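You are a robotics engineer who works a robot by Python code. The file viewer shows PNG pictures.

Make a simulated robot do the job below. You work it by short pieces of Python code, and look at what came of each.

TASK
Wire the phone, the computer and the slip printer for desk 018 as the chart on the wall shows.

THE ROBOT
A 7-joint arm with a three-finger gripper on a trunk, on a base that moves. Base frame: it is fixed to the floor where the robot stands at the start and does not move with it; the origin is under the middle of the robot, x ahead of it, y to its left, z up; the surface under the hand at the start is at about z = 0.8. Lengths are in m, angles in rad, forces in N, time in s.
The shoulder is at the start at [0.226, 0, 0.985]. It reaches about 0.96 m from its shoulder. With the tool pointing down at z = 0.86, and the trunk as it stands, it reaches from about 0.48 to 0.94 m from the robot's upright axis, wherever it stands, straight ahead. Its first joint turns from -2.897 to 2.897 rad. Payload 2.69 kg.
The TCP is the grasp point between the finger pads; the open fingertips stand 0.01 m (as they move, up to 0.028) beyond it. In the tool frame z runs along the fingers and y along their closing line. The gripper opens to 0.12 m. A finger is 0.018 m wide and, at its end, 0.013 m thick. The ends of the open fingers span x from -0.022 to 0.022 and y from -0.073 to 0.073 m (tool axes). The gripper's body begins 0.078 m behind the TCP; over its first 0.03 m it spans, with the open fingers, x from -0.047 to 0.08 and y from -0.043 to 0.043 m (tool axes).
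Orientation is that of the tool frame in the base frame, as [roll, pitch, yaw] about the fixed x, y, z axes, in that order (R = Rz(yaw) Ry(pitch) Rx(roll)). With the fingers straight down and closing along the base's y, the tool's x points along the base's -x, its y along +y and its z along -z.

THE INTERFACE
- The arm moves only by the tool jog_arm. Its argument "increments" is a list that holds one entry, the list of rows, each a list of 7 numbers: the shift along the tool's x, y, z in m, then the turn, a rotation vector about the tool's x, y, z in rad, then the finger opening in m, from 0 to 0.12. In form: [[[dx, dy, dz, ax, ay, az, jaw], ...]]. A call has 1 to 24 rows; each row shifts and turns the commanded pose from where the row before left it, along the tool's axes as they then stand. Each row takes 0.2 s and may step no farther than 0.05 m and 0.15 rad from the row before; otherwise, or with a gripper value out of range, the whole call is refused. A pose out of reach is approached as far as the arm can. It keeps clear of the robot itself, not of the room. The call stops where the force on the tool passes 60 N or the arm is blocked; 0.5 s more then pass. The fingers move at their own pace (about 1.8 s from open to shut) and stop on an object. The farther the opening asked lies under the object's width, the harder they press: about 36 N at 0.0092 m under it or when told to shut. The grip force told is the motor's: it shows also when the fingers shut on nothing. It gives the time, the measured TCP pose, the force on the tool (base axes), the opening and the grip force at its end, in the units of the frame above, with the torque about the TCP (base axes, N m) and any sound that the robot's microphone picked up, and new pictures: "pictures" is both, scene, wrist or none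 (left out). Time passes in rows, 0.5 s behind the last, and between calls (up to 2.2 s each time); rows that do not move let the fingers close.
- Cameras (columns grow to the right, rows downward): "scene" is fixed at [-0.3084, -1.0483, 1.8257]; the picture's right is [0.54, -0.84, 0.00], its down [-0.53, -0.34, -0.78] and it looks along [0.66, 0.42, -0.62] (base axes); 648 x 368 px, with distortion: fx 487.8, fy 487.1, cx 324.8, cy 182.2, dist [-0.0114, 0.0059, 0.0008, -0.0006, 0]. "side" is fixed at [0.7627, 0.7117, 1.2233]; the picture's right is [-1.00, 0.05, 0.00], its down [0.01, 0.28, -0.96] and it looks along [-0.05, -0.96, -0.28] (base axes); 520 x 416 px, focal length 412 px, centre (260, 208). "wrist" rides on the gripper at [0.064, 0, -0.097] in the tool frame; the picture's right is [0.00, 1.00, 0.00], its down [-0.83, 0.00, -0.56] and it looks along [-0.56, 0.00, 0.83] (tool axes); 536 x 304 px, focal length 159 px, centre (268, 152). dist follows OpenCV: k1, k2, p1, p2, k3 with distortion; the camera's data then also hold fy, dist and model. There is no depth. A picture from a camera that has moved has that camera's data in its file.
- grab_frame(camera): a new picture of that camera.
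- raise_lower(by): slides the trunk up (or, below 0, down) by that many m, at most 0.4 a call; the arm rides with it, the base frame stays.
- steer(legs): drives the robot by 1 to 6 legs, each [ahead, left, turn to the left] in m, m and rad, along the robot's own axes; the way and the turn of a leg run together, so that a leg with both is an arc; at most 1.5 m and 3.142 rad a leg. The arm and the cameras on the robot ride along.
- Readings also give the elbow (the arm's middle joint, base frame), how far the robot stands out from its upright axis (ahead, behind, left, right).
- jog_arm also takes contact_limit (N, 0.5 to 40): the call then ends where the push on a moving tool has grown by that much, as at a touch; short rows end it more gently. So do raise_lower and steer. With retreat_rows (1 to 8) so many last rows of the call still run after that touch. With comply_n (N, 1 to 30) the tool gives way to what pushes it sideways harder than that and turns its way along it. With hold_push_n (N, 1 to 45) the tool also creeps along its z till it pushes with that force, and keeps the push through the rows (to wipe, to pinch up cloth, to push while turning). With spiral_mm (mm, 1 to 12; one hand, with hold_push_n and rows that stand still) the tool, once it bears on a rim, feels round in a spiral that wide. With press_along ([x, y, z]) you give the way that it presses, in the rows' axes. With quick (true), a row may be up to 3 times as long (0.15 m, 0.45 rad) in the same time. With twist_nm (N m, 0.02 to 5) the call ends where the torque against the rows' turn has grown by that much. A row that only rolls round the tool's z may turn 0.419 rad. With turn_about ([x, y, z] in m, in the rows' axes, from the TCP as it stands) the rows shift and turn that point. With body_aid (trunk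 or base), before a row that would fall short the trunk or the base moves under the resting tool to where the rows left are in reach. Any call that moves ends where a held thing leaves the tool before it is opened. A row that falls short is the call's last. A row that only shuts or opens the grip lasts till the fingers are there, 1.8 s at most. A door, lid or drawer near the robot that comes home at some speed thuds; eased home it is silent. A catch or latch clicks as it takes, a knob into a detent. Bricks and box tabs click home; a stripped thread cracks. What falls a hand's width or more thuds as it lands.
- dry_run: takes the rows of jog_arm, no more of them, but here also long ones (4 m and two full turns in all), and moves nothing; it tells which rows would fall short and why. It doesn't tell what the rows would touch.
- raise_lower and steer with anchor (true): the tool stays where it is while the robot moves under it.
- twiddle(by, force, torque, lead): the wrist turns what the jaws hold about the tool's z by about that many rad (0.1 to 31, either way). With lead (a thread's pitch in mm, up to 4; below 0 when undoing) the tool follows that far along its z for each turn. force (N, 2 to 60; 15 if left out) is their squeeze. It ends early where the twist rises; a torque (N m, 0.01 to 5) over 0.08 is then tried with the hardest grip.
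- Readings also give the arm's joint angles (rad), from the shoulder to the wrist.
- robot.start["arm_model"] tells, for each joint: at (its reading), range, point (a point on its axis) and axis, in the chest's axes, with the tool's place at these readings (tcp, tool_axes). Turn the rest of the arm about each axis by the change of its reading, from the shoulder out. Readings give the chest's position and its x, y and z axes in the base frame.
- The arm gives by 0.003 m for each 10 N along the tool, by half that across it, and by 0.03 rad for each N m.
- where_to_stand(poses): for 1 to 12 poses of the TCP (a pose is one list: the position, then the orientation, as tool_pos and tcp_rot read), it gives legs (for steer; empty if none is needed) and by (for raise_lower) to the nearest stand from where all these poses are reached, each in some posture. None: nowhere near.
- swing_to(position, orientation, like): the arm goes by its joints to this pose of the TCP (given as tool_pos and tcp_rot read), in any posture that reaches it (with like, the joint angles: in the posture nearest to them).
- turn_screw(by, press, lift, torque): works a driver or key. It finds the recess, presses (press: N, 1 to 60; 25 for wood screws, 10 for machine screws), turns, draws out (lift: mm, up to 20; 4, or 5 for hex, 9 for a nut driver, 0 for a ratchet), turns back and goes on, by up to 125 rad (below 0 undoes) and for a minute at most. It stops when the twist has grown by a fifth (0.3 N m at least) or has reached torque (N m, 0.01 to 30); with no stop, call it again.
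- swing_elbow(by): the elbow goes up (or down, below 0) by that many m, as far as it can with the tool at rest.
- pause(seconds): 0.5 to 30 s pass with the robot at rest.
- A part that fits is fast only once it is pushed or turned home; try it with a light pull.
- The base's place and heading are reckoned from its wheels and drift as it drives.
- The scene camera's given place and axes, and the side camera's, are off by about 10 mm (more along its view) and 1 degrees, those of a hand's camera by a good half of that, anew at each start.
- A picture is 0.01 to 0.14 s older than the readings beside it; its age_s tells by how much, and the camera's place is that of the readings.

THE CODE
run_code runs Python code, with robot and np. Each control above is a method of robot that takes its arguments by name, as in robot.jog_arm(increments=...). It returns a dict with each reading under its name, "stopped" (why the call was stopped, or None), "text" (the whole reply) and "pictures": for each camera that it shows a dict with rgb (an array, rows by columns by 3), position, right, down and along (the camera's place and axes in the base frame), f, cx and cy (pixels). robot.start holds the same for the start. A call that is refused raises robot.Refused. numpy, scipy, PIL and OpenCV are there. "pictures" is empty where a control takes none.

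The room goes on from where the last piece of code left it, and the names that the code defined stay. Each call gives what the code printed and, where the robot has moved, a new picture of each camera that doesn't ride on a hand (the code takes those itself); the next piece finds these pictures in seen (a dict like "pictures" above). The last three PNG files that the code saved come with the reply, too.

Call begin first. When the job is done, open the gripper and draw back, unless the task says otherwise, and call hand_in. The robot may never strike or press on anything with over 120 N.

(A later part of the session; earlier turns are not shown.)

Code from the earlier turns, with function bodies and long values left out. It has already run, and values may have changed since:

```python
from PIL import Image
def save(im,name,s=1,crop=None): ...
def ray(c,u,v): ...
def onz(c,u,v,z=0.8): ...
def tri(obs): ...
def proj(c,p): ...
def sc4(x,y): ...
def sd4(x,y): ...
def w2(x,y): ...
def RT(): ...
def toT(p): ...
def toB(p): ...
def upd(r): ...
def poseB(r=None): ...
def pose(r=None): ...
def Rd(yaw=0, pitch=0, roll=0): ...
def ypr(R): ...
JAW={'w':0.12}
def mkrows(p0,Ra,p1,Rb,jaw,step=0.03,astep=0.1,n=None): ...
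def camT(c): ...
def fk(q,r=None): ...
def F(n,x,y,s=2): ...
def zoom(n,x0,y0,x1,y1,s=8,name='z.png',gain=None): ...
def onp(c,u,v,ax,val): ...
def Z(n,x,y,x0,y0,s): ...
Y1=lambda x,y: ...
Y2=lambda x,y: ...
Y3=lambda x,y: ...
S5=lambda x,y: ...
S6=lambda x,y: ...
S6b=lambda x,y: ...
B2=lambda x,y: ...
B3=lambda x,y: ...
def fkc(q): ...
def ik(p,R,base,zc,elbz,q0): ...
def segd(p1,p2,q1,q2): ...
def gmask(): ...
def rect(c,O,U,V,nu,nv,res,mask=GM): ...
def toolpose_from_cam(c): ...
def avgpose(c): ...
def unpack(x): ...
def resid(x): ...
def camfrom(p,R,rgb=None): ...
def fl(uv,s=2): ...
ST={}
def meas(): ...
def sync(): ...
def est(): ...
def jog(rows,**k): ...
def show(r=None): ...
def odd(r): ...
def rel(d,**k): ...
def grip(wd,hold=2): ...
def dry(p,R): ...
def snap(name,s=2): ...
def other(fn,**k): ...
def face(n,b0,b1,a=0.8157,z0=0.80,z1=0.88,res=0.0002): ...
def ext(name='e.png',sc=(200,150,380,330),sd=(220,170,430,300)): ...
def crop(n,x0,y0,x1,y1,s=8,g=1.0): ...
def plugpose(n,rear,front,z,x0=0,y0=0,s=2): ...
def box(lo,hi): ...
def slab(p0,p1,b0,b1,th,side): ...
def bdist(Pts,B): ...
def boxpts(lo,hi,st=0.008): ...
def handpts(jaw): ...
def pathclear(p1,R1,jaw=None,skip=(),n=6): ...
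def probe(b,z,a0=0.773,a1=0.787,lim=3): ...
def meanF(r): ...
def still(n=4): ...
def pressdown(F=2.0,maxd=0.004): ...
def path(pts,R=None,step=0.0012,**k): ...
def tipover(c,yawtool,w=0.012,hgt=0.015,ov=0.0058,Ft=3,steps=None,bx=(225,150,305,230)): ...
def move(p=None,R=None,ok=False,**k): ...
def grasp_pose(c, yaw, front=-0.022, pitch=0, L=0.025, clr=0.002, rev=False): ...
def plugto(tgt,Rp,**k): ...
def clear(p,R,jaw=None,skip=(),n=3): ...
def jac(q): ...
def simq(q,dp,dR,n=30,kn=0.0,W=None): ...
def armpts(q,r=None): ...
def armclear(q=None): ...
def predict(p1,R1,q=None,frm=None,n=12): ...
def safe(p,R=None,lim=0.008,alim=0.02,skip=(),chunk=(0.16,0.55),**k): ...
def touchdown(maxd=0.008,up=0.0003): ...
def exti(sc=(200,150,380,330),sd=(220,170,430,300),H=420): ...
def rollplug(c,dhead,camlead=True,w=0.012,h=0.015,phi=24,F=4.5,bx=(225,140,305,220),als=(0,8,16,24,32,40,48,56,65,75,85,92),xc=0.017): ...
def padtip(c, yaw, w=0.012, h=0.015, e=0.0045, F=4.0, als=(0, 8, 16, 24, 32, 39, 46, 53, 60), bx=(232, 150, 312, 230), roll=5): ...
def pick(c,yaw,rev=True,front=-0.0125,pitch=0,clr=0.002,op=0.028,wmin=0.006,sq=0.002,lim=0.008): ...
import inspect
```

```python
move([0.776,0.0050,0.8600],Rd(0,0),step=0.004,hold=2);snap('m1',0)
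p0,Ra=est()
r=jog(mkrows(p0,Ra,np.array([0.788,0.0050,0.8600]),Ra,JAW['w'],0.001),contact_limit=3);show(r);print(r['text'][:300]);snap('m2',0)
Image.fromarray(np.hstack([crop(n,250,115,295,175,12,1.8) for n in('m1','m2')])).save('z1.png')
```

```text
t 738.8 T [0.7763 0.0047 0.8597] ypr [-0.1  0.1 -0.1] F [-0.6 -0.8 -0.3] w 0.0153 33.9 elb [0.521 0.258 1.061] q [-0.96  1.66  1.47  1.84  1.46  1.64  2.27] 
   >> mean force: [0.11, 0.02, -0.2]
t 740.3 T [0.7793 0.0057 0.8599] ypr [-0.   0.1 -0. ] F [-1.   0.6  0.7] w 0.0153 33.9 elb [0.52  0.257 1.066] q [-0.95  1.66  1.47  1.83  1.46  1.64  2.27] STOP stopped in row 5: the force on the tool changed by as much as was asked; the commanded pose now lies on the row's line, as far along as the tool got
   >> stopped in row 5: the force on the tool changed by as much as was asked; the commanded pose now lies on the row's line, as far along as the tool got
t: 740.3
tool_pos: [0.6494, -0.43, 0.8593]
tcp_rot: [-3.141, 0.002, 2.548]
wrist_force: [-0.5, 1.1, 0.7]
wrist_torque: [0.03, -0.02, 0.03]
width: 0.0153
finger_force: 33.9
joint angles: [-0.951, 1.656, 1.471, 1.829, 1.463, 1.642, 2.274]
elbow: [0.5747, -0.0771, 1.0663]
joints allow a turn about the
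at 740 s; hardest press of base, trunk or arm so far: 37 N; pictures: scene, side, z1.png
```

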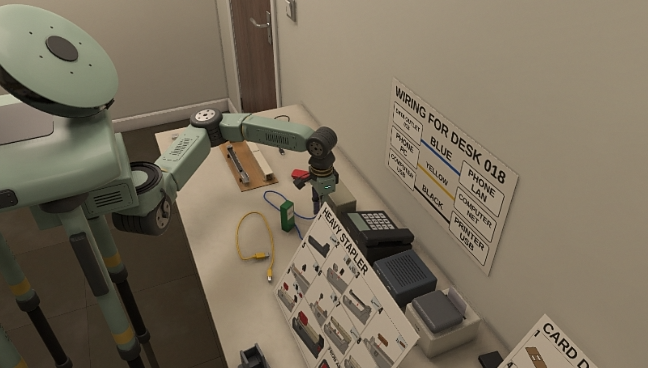

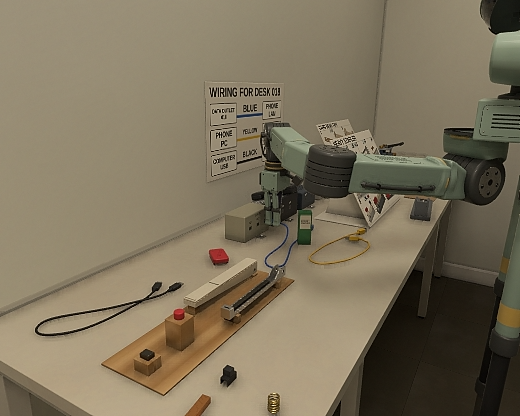

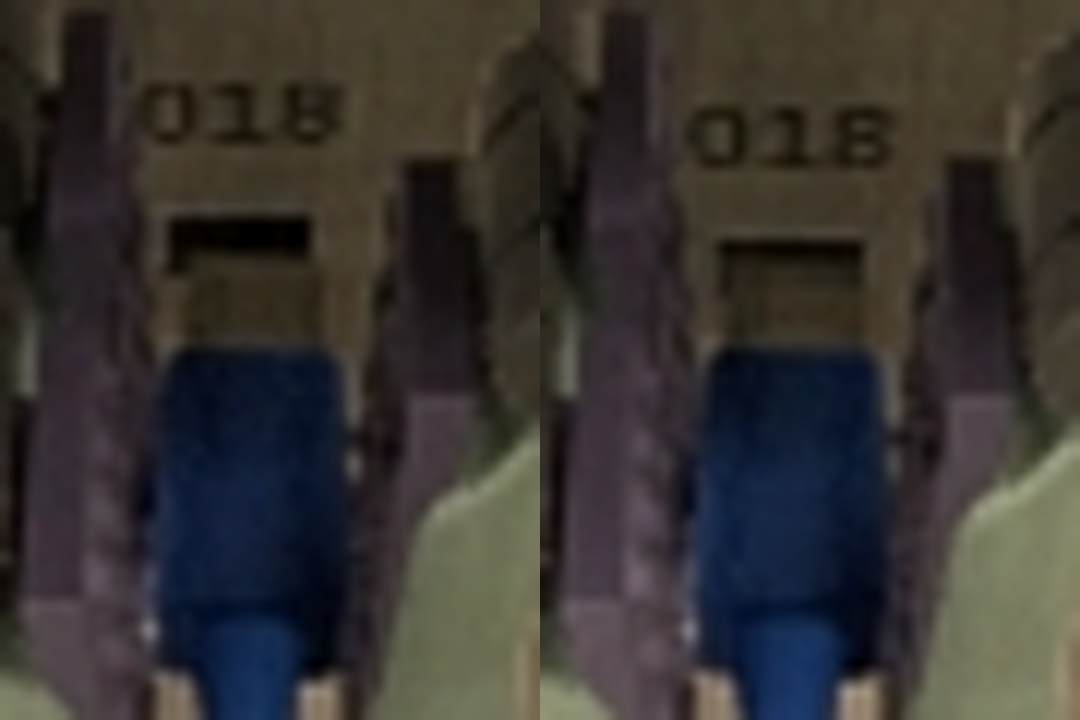

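```python
def stepF(d,n=4,pr=True):
    p0,Ra=est();r=jog(mkrows(p0,Ra,p0+np.array(d),Ra,JAW['w'],n=1)+[[0,0,0,0,0,0,JAW['w']]]*n);f=meanF(r)
    snd=[l for l in r['text'].split('\n') if 'sound' in l or 'click' in l or 'heard' in l]
    if pr: print('  ',np.round(d,4),ST['pm'].round(4),None if f is None else f.round(1),snd,r['stopped'])
    return f,r
f,r=stepF([0,0,0.0005])
for i in range(6):
    f,r=stepF([0.0007,0,0])
    if f[0]<-5: break
snap('m3',0)
Image.fromarray(np.hstack([crop(n,250,115,295,175,12,1.8) for n in('m2','m3')])).save('z1.png')
```

```text
[0.     0.     0.0005] [0.7789 0.0049 0.8595] [-0.1  0.   0. ] [] None
   [0.0007 0.     0.    ] [0.7795 0.0059 0.8597] [-0.2 -0.3  0.1] [] None
   [0.0007 0.     0.    ] [0.7806 0.0055 0.8598] [-1.8  0.8  0.8] [] None
   [0.0007 0.     0.    ] [0.7807 0.0055 0.8599] [-1.8 -0.2  0.9] [] None
   [0.0007 0.     0.    ] [0.7814 0.0067 0.8609] [-2.  -0.6  1.6] [] None
   [0.0007 0.     0.    ] [0.7817 0.0066 0.8608] [-2.6  0.4  2.4] [] None
   [0.0007 0.     0.    ] [0.7817 0.0066 0.8608] [-2.5  0.8  2.3] [] None
at 748 s; hardest press of base, trunk or arm so far: 37 N; pictures: scene, side, z1.png
```

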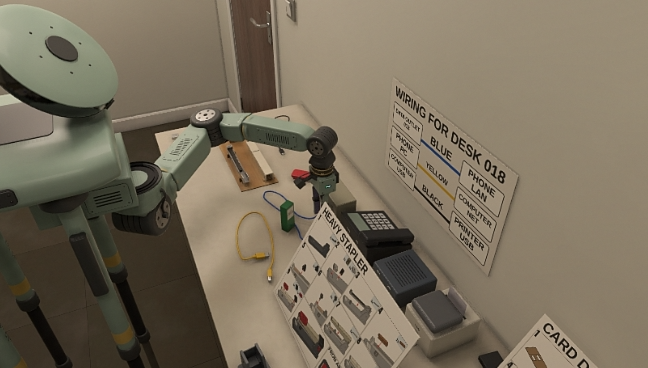

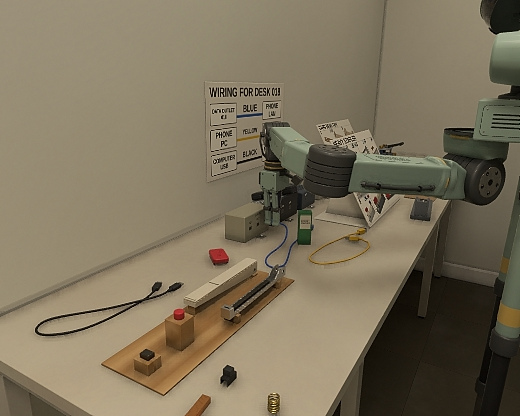

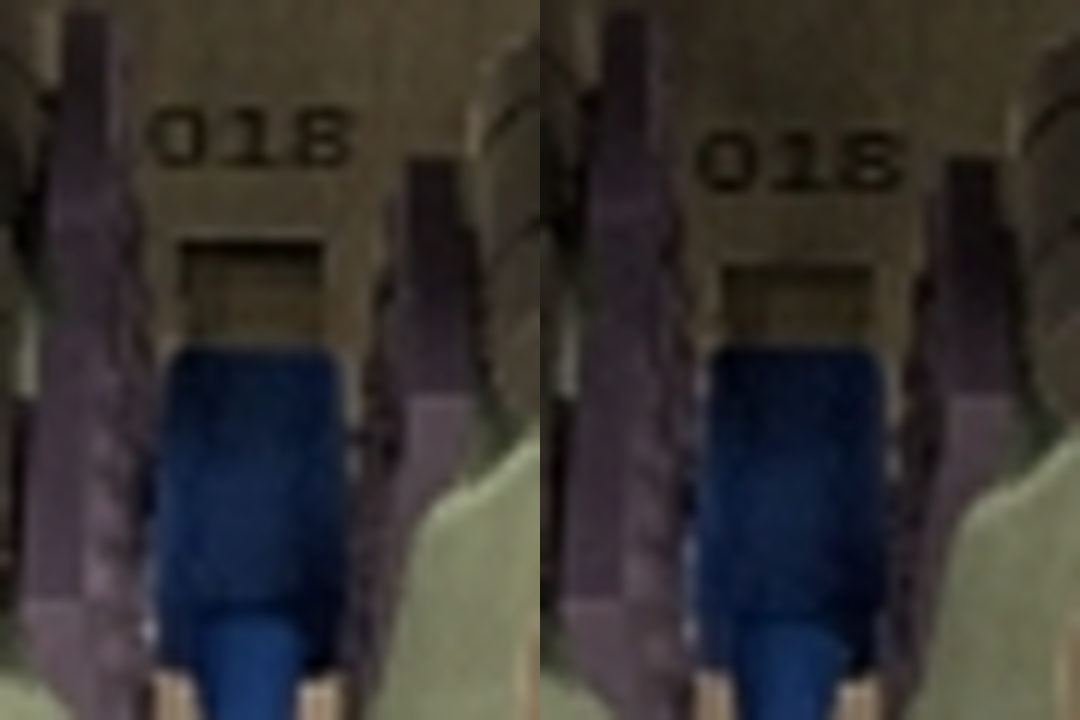

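```python
def push_in(f,n=12,da=0.001,fmax=12):
    for i in range(n):
        db=np.clip(f[1]/6600*0.8,-0.0004,0.0004) if abs(f[1])>0.7 else 0
        dz=np.clip(f[2]/3300*0.8,-0.0006,0.0006) if abs(f[2])>0.5 else 0
        f,r=stepF([da,db,dz])
        if f[0]<-fmax or r['stopped']: break
    return f,r
f,r=push_in(f,10,fmax=8)
snap('m4',0)
Image.fromarray(np.hstack([crop(n,250,115,295,175,12,1.8) for n in('m3','m4')])).save('z1.png');print(r['text'])
```

```text
[0.001  0.0001 0.0005] [0.7818 0.0057 0.8604] [-4.4  0.6  1. ] [] None
   [0.001  0.     0.0002] [0.7838 0.0056 0.86  ] [-3.3  0.2 -0. ] [] None
   [0.001 0.    0.   ] [0.7844 0.0067 0.8612] [-4.3  0.5  0.4] [] None
   [0.001 0.    0.   ] [0.7849 0.0067 0.8612] [-5.7 -0.   0.5] [] None
   [0.001  0.     0.0001] [0.7846 0.0056 0.8599] [-6.   1.5  0.6] [] None
   [0.001  0.0002 0.0002] [0.786  0.0062 0.8612] [-8.9  1.   0.3] [] None
t: 754.6
tool_pos: [0.6544, -0.4337, 0.8616]
tcp_rot: [3.142, -0.008, 2.546]
wrist_force: [-6.6, 5.7, 0.2]
mean force: [-6.8, 5.84, 0.26]
wrist_torque: [0.09, 0.14, 0.01]
width: 0.0153
finger_force: 34.2
joint angles: [-0.934, 1.658, 1.473, 1.794, 1.457, 1.649, 2.292]
elbow: [0.5734, -0.0834, 1.0653]
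joints allow a turn about the tool's z of: [0.698, -5.411]
trunk travel left (down, up): [-0.607, 0.006]
robot x, y, heading: [0.0414, -0.0512, -0.576]
stands out: [0.777, 0.306, 0.334, 0.306]
chest position: [0.145, -0.1215, 1.0308]
chest axes: [[0.8387, -0.5446, 0.0006], [0.5446, 0.8387, -0.0001], [-0.0004, 0.0004, 1.0]]
hardest press of base, trunk or arm so far: 37 N
stops so far: 1
at 755 s; hardest press of base, trunk or arm so far: 37 N; pictures: scene, side, z1.png
```

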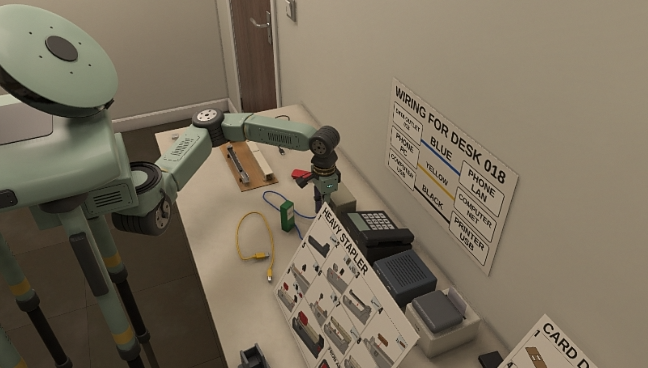

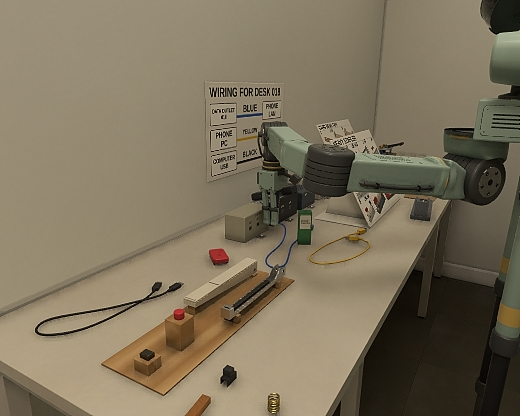

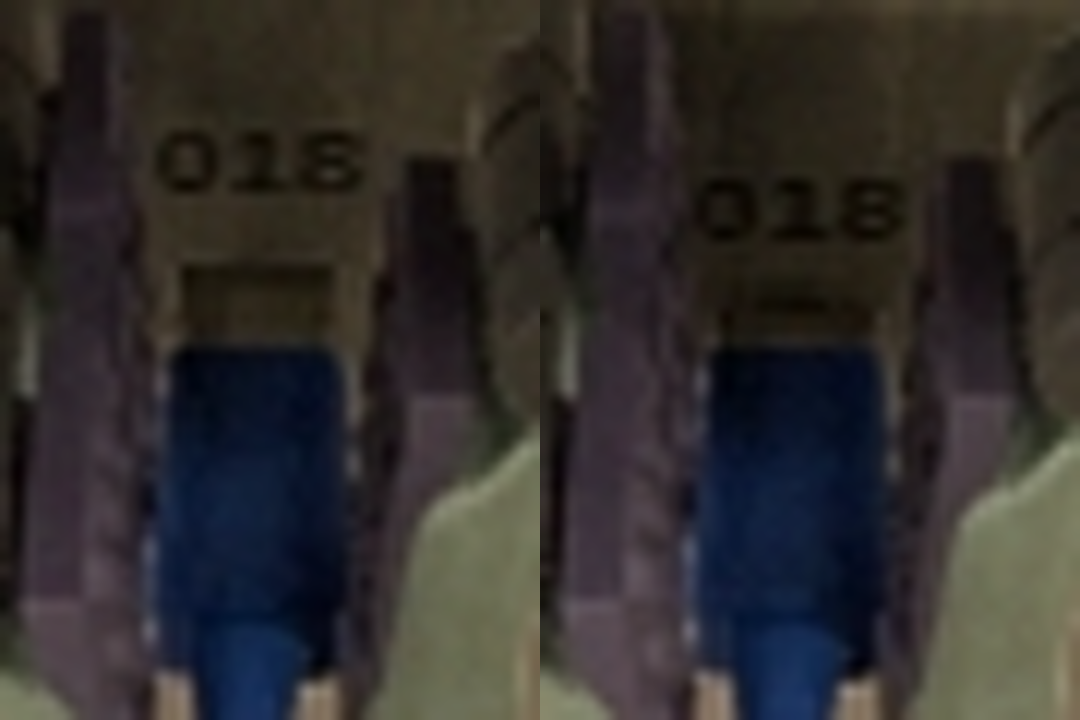

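```python
f,r=push_in(f,10,fmax=18)
snap('m5',0)
Image.fromarray(np.hstack([crop(n,250,115,295,175,12,1.8) for n in('m4','m5')])).save('z1.png');print(r['text'][:400])
```

```text
[0.001  0.0001 0.    ] [0.7863 0.0062 0.8612] [-9.8  0.9  0.7] [] None
   [0.001  0.0001 0.0002] [0.7873 0.006  0.8609] [-11.8   0.4   0.3] [] None
   [0.001 0.    0.   ] [0.7876 0.006  0.8609] [-12.8   0.5   0.5] [] None
   [0.001  0.     0.0001] [0.7891 0.0055 0.8596] [-11.3   0.7   0.3] [] None
   [0.001 0.    0.   ] [0.7914 0.0071 0.8609] [-10.9   0.2   0.2] ['heard: snap'] None
   [0.001 0.    0.   ] [0.79   0.0064 0.8601] [-11.9   1.8   0.6] [] None
   [0.001  0.0002 0.0001] [0.7905 0.0056 0.8607] [-13.8   0.1  -1.7] [] None
   [ 0.001   0.     -0.0004] [0.7906 0.0056 0.8607] [-16.9   0.7   0.8] [] None
   [0.001  0.0001 0.0002] [0.7906 0.0056 0.8606] [-20.8   0.    0.7] [] None
t: 764.7
tool_pos: [0.659, -0.4367, 0.8606]
tcp_rot: [-3.14, -0.01, 2.547]
wrist_force: [-16.8, 12.4, 0.4]
mean force: [-17.23, 11.65, 0.7]
wrist_torque: [0.06, 0.13, 0.12]
width: 0.0153
finger_force: 34.3
joint angles: [-0.922, 1.658, 1.478, 1.77, 1.457, 1.651, 2.302]
elbow: [0.5776, -0.0889, 1.0653]
joints allow a turn about the tool's z of: [0.698, -5.411]
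trunk travel left (down, up): [-0.607,
at 765 s; hardest press of base, trunk or arm so far: 37 N; pictures: scene, side, z1.png
```

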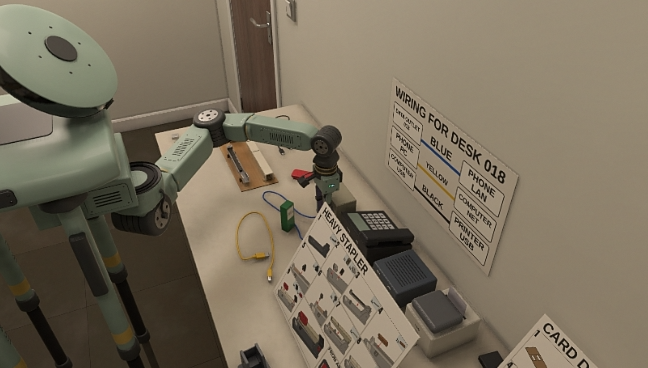

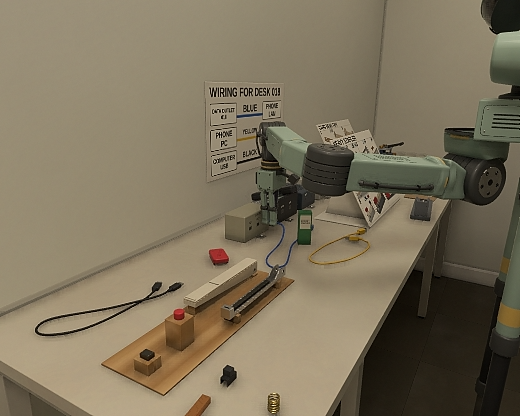

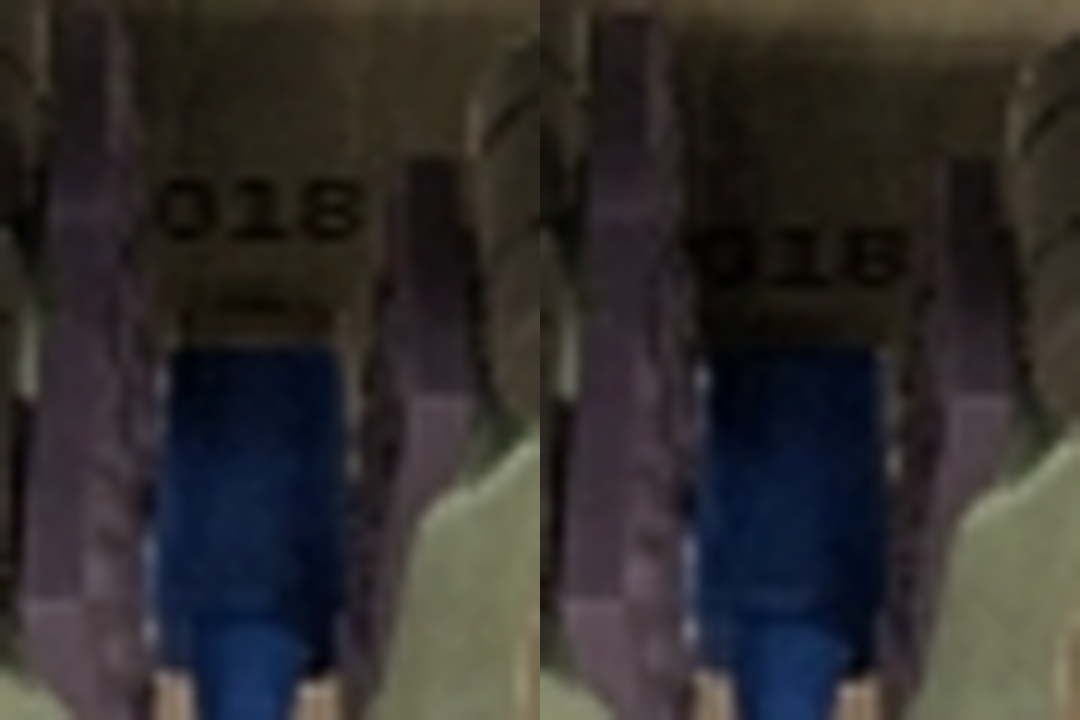

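```python
for i in range(10):
    f,r=stepF([-0.0015 if f[0]<-6 else -0.0007,0,0])
    if f[0]>3.5: break
```

```text
[-0.0015  0.      0.    ] [0.7906 0.0055 0.8607] [-16.8   0.5  -1.5] [] None
   [-0.0015  0.      0.    ] [0.7906 0.0056 0.8606] [-13.6   0.2  -1.6] [] None
   [-0.0015  0.      0.    ] [0.7912 0.0057 0.8607] [-7.2 -0.2 -2. ] [] None
   [-0.0015  0.      0.    ] [0.7911 0.0061 0.8604] [-4.2 -0.8 -2. ] [] None
   [-0.0007  0.      0.    ] [0.7905 0.0055 0.8602] [-1.9 -2.  -2.2] [] None
   [-0.0007  0.      0.    ] [0.791 0.006 0.86 ] [ 2.  -1.8 -0.2] [] None
   [-0.0007  0.      0.    ] [0.791  0.0059 0.86  ] [ 2.4 -1.5 -1.9] [] None
   [-0.0007  0.      0.    ] [0.7905 0.0059 0.8593] [ 5.9 -0.8 -2.3] [] None
at 774 s; hardest press of base, trunk or arm so far: 37 N; pictures: scene, side
```

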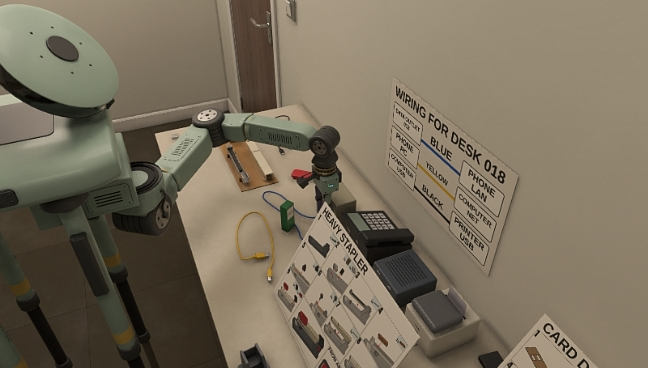

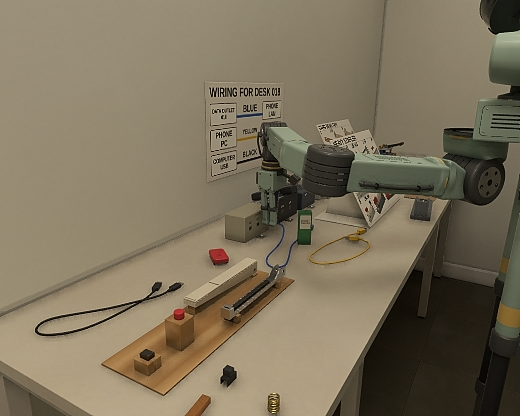

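```python
f,r=stepF([0.0013,0,-0.0003])
grip(0.028,2)
rel([-0.004,0,0.0],step=0.004,quiet=True)
rel([-0.002,0,0.04],step=0.01)
safe([0.74,-0.05,0.93],Rd(0,0),jaw=0.05,hold=2);snap('m6')
```

```text
[ 0.0013  0.     -0.0003] [0.7904 0.0052 0.8607] [ 2.6 -1.4 -2. ] [] None
t 775.8 T [0.7898 0.0064 0.8607] ypr [ 0.1 -0.  -0. ] F [0.3 0.7 0.9] w 0.0279 0.1 elb [0.524 0.254 1.066] q [-0.93  1.66  1.48  1.79  1.46  1.64  2.29] 
   >> mean force: [-0.17, -0.9, -0.61]
t 778.0 T [0.785  0.006  0.9018] ypr [ 0.1 -0.  -0.1] F [ 0.2 -0.5 -0.3] w 0.0279 0.1 elb [0.523 0.251 1.086] q [-0.94  1.71  1.41  1.78  1.4   1.69  2.29] 
t 779.2 T [ 0.7402 -0.0507  0.9308] ypr [ 0.2  0.1 -0.1] F [ 0.5  0.6 -0.3] w 0.05 0.1 elb [0.526 0.239 1.104] q [-0.9   1.76  1.35  1.92  1.31  1.71  2.1 ] 
   >> mean force: [-0.47, 0.15, 0.04]
    clr (0.016, 'fing', 'outlet') (0.134, 'fore', 'board', 0.0)
at 779 s; hardest press of base, trunk or arm so far: 37 N; pictures: scene, side, m6.png
```

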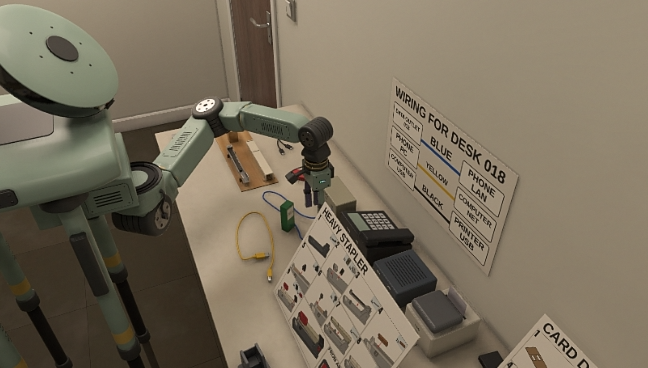

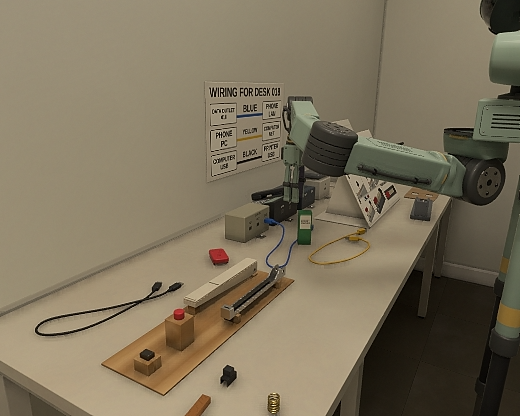

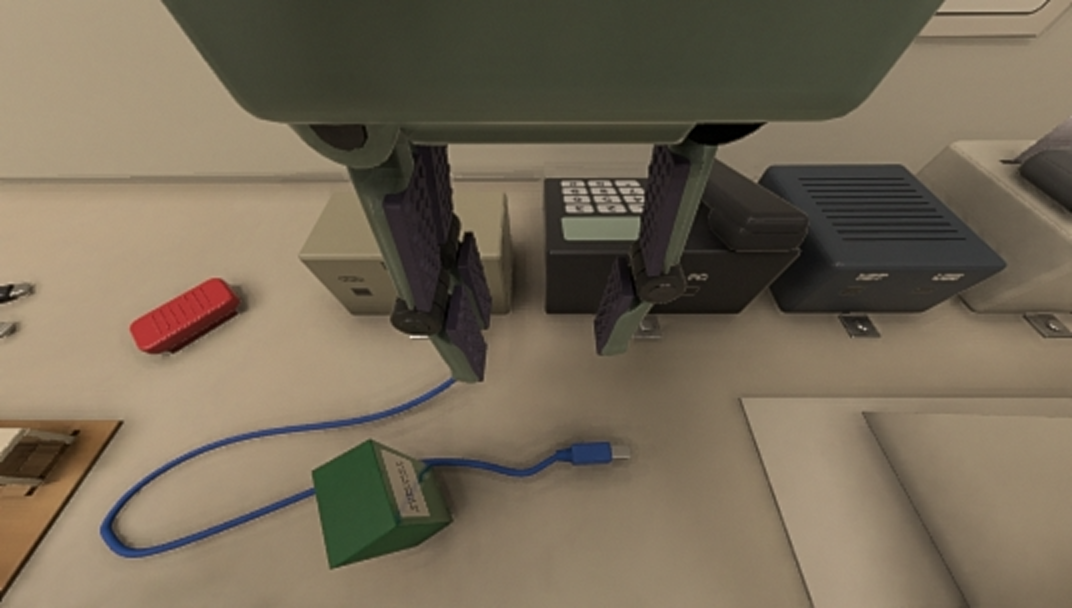

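```python
print(onz(F('m6',592,453),0.812) if True else None)
Image.fromarray(crop('m6',255,210,325,245,14,1.3)).save('z1.png')
safe([0.745,-0.075,0.875],Rd(0,0),jaw=0.06,hold=2);snap('m7')
Image.fromarray(crop('m7',225,215,315,275,12,1.3)).save('z2.png')
```

```text
Traceback (most recent call last):
  File "code106", line 2, in <module>
    print(onz(F('m6',592,453),0.812) if True else None)
          ~~~^^^^^^^^^^^^^^^^^^^^^^^
TypeError: onz() missing 1 required positional argument: 'v'
at 779 s; hardest press of base, trunk or arm so far: 37 N; pictures: none, as the robot has not moved
```

```python
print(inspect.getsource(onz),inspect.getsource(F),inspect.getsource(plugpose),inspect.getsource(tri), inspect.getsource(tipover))
Image.fromarray(crop('m6',255,210,325,245,14,1.3)).save('z1.png')
safe([0.745,-0.075,0.875],Rd(0,0),jaw=0.06,hold=2);snap('m7')
Image.fromarray(crop('m7',225,215,315,275,12,1.3)).save('z2.png')
```

```text
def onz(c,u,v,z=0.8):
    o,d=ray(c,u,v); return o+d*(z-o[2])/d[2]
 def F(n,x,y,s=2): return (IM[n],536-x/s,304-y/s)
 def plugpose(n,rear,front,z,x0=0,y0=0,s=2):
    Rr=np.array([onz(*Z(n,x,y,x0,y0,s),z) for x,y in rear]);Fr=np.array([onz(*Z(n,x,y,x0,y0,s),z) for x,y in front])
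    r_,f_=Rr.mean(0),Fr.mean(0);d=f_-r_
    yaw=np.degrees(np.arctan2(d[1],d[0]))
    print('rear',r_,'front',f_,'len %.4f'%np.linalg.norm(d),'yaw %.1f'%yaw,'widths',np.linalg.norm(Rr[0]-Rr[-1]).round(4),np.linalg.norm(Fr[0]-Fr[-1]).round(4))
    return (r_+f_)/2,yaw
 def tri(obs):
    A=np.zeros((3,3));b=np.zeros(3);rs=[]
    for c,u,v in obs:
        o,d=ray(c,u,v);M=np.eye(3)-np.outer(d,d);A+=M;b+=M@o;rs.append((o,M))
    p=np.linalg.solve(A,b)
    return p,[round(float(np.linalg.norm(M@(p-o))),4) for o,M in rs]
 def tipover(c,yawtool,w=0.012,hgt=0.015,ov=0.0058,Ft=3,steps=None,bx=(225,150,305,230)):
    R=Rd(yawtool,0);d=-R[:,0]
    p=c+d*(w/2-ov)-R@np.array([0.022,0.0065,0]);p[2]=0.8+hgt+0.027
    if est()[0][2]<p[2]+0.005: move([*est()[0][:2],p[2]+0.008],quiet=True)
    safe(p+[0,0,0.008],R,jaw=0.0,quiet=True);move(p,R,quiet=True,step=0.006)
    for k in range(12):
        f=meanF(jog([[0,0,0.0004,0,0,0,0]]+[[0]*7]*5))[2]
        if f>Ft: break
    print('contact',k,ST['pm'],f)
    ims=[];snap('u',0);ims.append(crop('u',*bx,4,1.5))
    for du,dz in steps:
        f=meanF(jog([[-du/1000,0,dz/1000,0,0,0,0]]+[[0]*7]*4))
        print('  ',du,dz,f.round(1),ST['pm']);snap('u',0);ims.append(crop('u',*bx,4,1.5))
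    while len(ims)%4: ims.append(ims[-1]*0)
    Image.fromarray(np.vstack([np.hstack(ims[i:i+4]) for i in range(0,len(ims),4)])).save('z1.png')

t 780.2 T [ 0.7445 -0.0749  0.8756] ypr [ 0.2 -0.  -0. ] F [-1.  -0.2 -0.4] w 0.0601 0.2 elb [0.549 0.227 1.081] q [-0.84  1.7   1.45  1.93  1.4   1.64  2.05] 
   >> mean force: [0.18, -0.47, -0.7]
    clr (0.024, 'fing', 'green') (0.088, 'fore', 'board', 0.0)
at 780 s; hardest press of base, trunk or arm so far: 37 N; pictures: scene, side, z1.png, m7.png, z2.png
```

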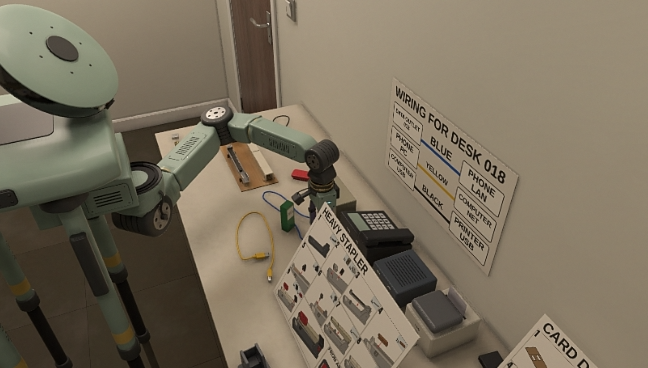

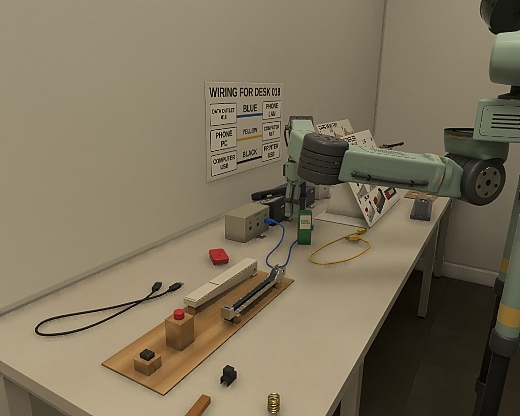

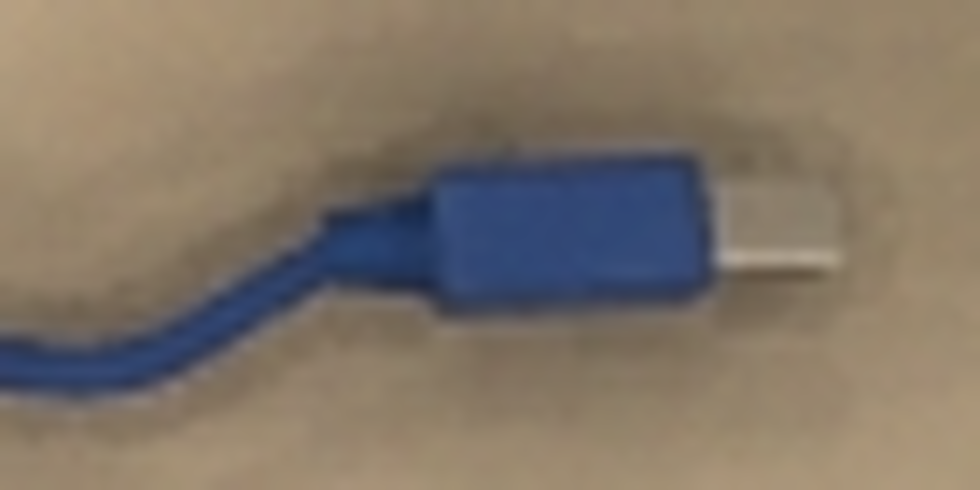

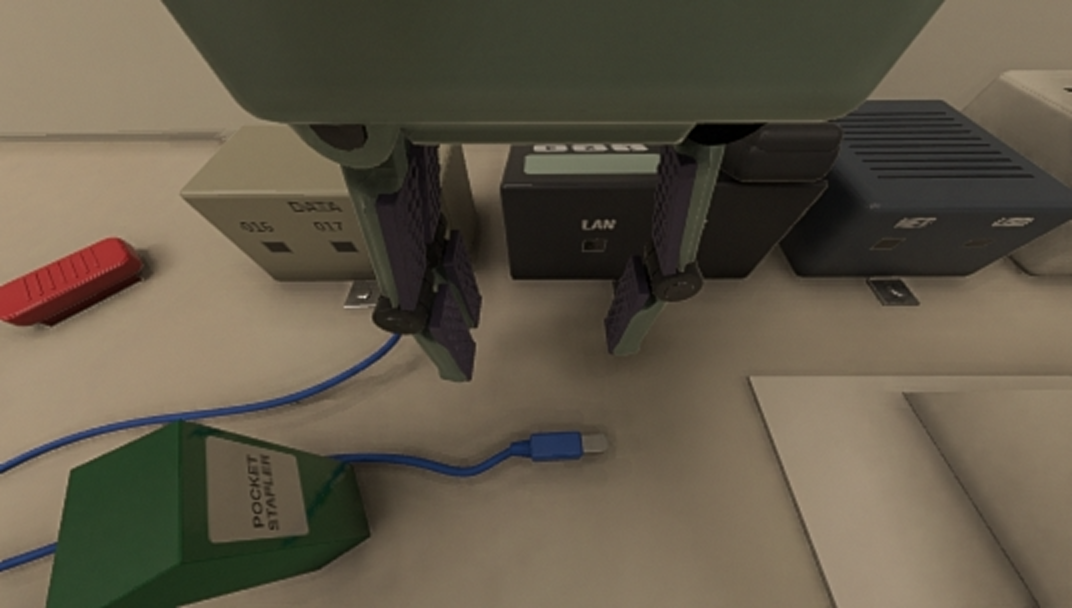

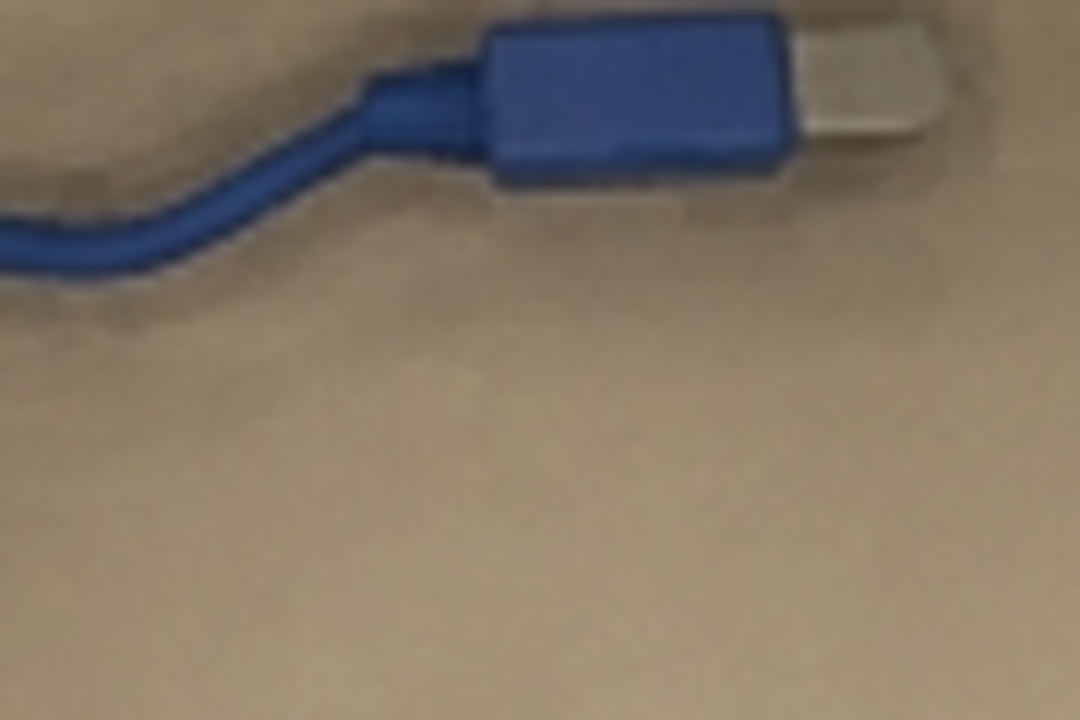

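```python
c2,y2=plugpose('m7',[(485,28),(492,158)],[(785,15),(790,148)],0.8154,225,215,12)
print(c2,y2)
safe([0.715,-0.06,0.90],Rd(0,0),jaw=0.0)
safe([0.70,-0.06,0.90],Rd(92,0))
safe([0.70,-0.06,0.865],Rd(92,0),hold=2);snap('m8')
```

```text
rear [ 0.7027 -0.0706  0.8154] front [ 0.7038 -0.0951  0.8154] len 0.0245 yaw -87.3 widths 0.0099 0.0101
[ 0.7032 -0.0829  0.8154] -87.29575720987064
t 781.1 T [ 0.7139 -0.0592  0.9009] ypr [ 0.1 -0.1  0. ] F [0.2 0.8 0.2] w 0.012 1.8 elb [0.527 0.246 1.094] q [-0.92  1.73  1.38  2.02  1.34  1.67  2.02] 
    clr (0.051, 'fing', 'green') (0.106, 'fore', 'board', 0.0)
t 785.9 T [ 0.6986 -0.0601  0.8986] ypr [92.   0.1  0.2] F [-0.6  0.2 -0.5] w 0.0 29.8 elb [0.509 0.245 1.148] q [-0.96  1.89  1.47  2.07  1.24  1.51  0.44] 
    clr (0.039, 'fing', 'green') (0.105, 'fore', 'board', 0.0)
t 786.9 T [ 0.6995 -0.06    0.8653] ypr [91.9 -0.  -0.1] F [-0.1 -1.1  0.2] w 0.0 29.1 elb [0.512 0.245 1.129] q [-0.96  1.85  1.54  2.1   1.31  1.46  0.42] 
   >> mean force: [0.34, -0.28, -0.48]
    clr (0.041, 'cam', 'board') (0.093, 'fore', 'board', 0.0)
at 787 s; hardest press of base, trunk or arm so far: 37 N; pictures: scene, side, m8.png
```

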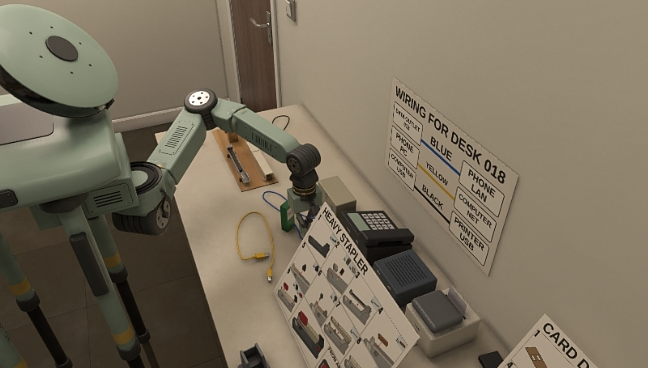

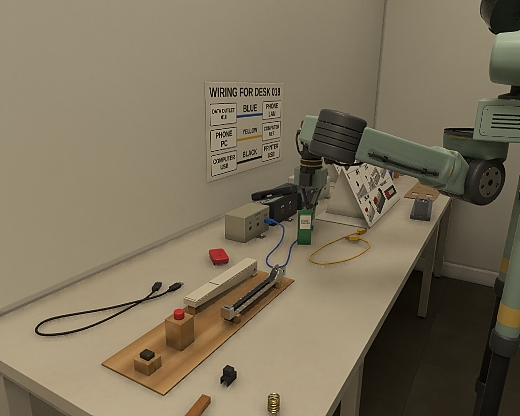

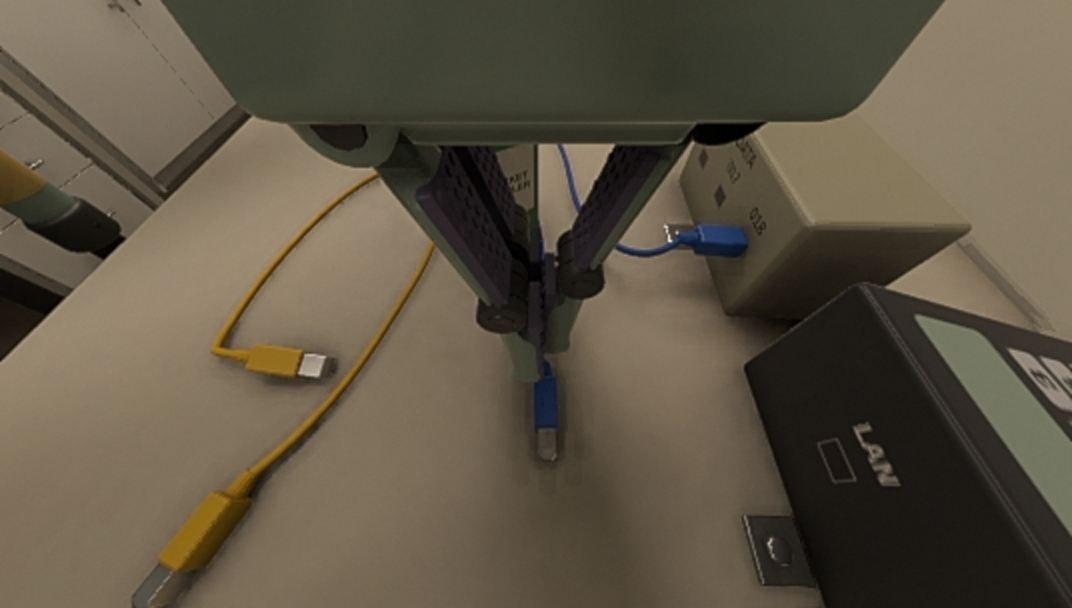

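```python
def padstart(c,ty,xs=0.022,off=0.002,pitch=8,roll=5,w=0.012,h=0.0154,e=0.006,Fp=4.0,bx=(232,150,312,230),lim=0.008):
    R=Rd(ty,pitch,roll);Rl=Rd(ty,0);d=Rl[:,1];fw=Rl[:,0]
    E=np.r_[c[:2],0.8+h]+d*(w/2-e)-fw*np.sign(xs)*off
    p=E-R@np.array([xs,0.0,0.0265])
    safe(p+[0,0,0.015],R,jaw=0.0,quiet=True,lim=lim);safe(p+[0,0,0.002],R,step=0.008,quiet=True,lim=lim)
    for k in range(16):
        p0,Ra=est();f=meanF(jog(mkrows(p0,Ra,p0+[0,0,-0.0005],Ra,0)+[[0]*7]*4))
        if f[2]>Fp*0.8: break
    print('contact',k,(ST['pm']-p).round(4),f);assert f[2]>Fp*0.8
    snap('u',0)
    PD.update(d=d,f=f,e=e,h=h,bx=bx,al=0,Fp=Fp,ims=[crop('u',*bx,4,1.8)])
def padgo(als,Fl=2.0):
    d,f,e,h=PD['d'],PD['f'],PD['e'],PD['h']
    de=np.arctan2(e,h);rr=np.hypot(e,h)
    P=lambda al: rr*np.array([np.sin(np.radians(al)-de),np.cos(np.radians(al)-de)])
    for a1 in als:
        u=P(a1)-P(PD['al']);p0,Ra=est();Ft=PD['Fp'] if a1<33 else Fl
        dz=min(u[1],0)+np.clip((f[2]-Ft)/3300*0.7,-0.0006,0.0006)
        f=meanF(jog(mkrows(p0,Ra,p0+d*u[0]+[0,0,dz],Ra,0,n=2)+[[0]*7]*3));print('  ',a1,round(dz*1000,1),f.round(1),ST['pm'].round(4));snap('u',0);PD['ims'].append(crop('u',*PD['bx'],4,1.8))
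        PD['al']=a1;PD['f']=f
def sheet(ims,name='z1.png',k=4):
    ims=list(ims)
    while len(ims)%k: ims.append(ims[-1]*0)
    Image.fromarray(np.vstack([np.hstack(ims[i:i+k]) for i in range(0,len(ims),k)])).save(name)
PD={}
Image.fromarray(crop('m8',250,175,295,240,12,1.5)).save('z2.png')
padstart(c2,y2+180)
padgo([8,16,24,32,39,46,53])
sheet(PD['ims'])
```

```text
contact 10 [-0.0007  0.0007 -0.0015] [-0.1172  0.1381  4.87  ]
   8 0.2 [ 0.8 -0.1  3.8] [ 0.7034 -0.062   0.8432]
   16 -0.0 [ 0.5 -0.4  5.4] [ 0.699  -0.0627  0.8431]
   24 0.3 [-0.4  0.5  5. ] [ 0.6983 -0.0635  0.8431]
   32 -0.1 [-0.8  0.1  2.6] [ 0.6948 -0.0626  0.8422]
   39 -0.4 [-0.9  0.2  2.9] [ 0.6924 -0.0634  0.8415]
   46 -0.5 [-1.2  0.   2.7] [ 0.6912 -0.0629  0.8407]
   53 -0.8 [ 0.1 -0.2 -0.1] [ 0.6884 -0.0635  0.8398]
at 809 s; hardest press of base, trunk or arm so far: 37 N; pictures: scene, side, z2.png, z1.png
```

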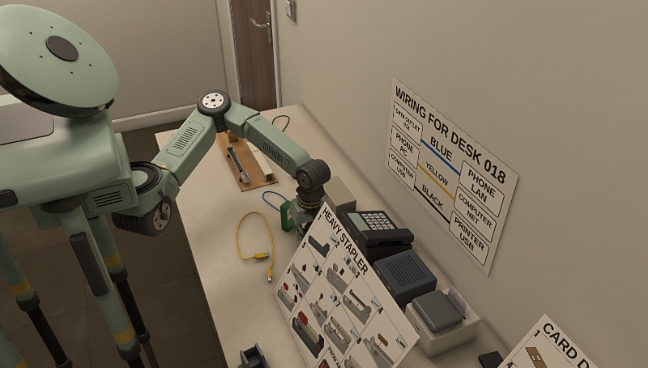

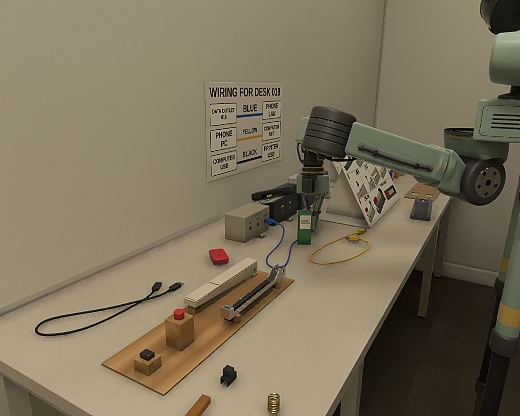

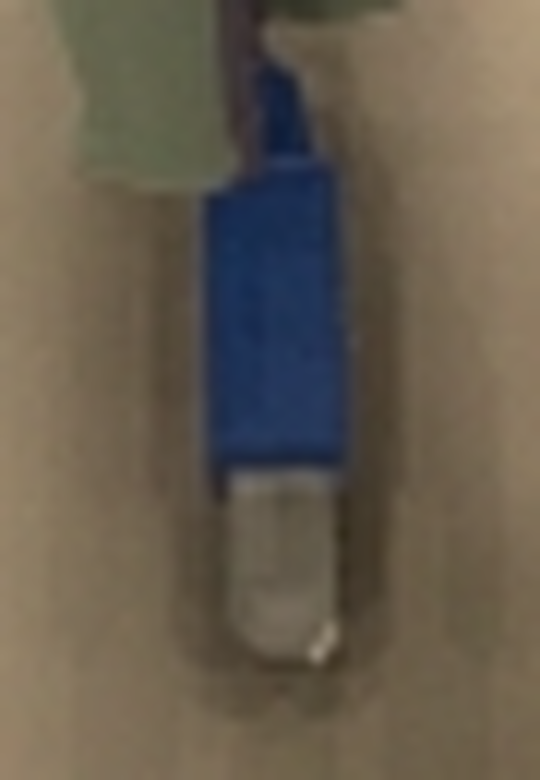

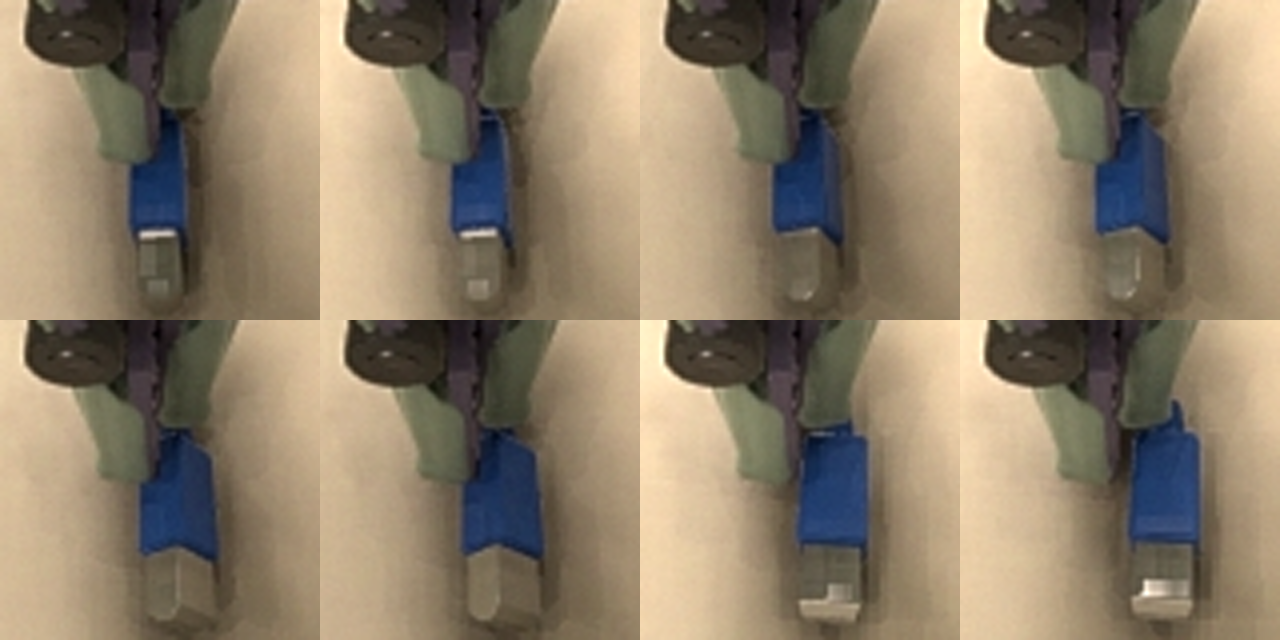

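```python
other(robot.pause,seconds=8)
rel([0,0,0.022],step=0.006,quiet=True)
safe([0.70,-0.058,0.865],Rd(92,0),jaw=0.04,hold=3);snap('m9')
Image.fromarray(crop('m9',240,170,305,245,12,1.5)).save('z2.png')
```

```text
t 816.7 T [ 0.6884 -0.0635  0.8398] ypr [92.9  7.9  5.3] F [-0.1  0.4 -0.1] w 0.0 28.8 elb [0.546 0.218 1.132] q [-0.83  1.87  1.64  2.05  1.3   1.53  0.36] 
   >> mean force: [-0.06, 0.09, -0.01]
t 819.0 T [ 0.7001 -0.0582  0.8652] ypr [91.7  0.3 -0. ] F [ 0.5 -0.5  0.2] w 0.0401 0.1 elb [0.514 0.247 1.134] q [-0.96  1.86  1.54  2.1   1.31  1.46  0.43] 
   >> mean force: [-0.18, -0.1, 0.04]
    clr (0.029, 'cam', 'board') (0.094, 'fore', 'board', 0.0)
at 819 s; hardest press of base, trunk or arm so far: 37 N; pictures: scene, side, m9.png, z2.png
```

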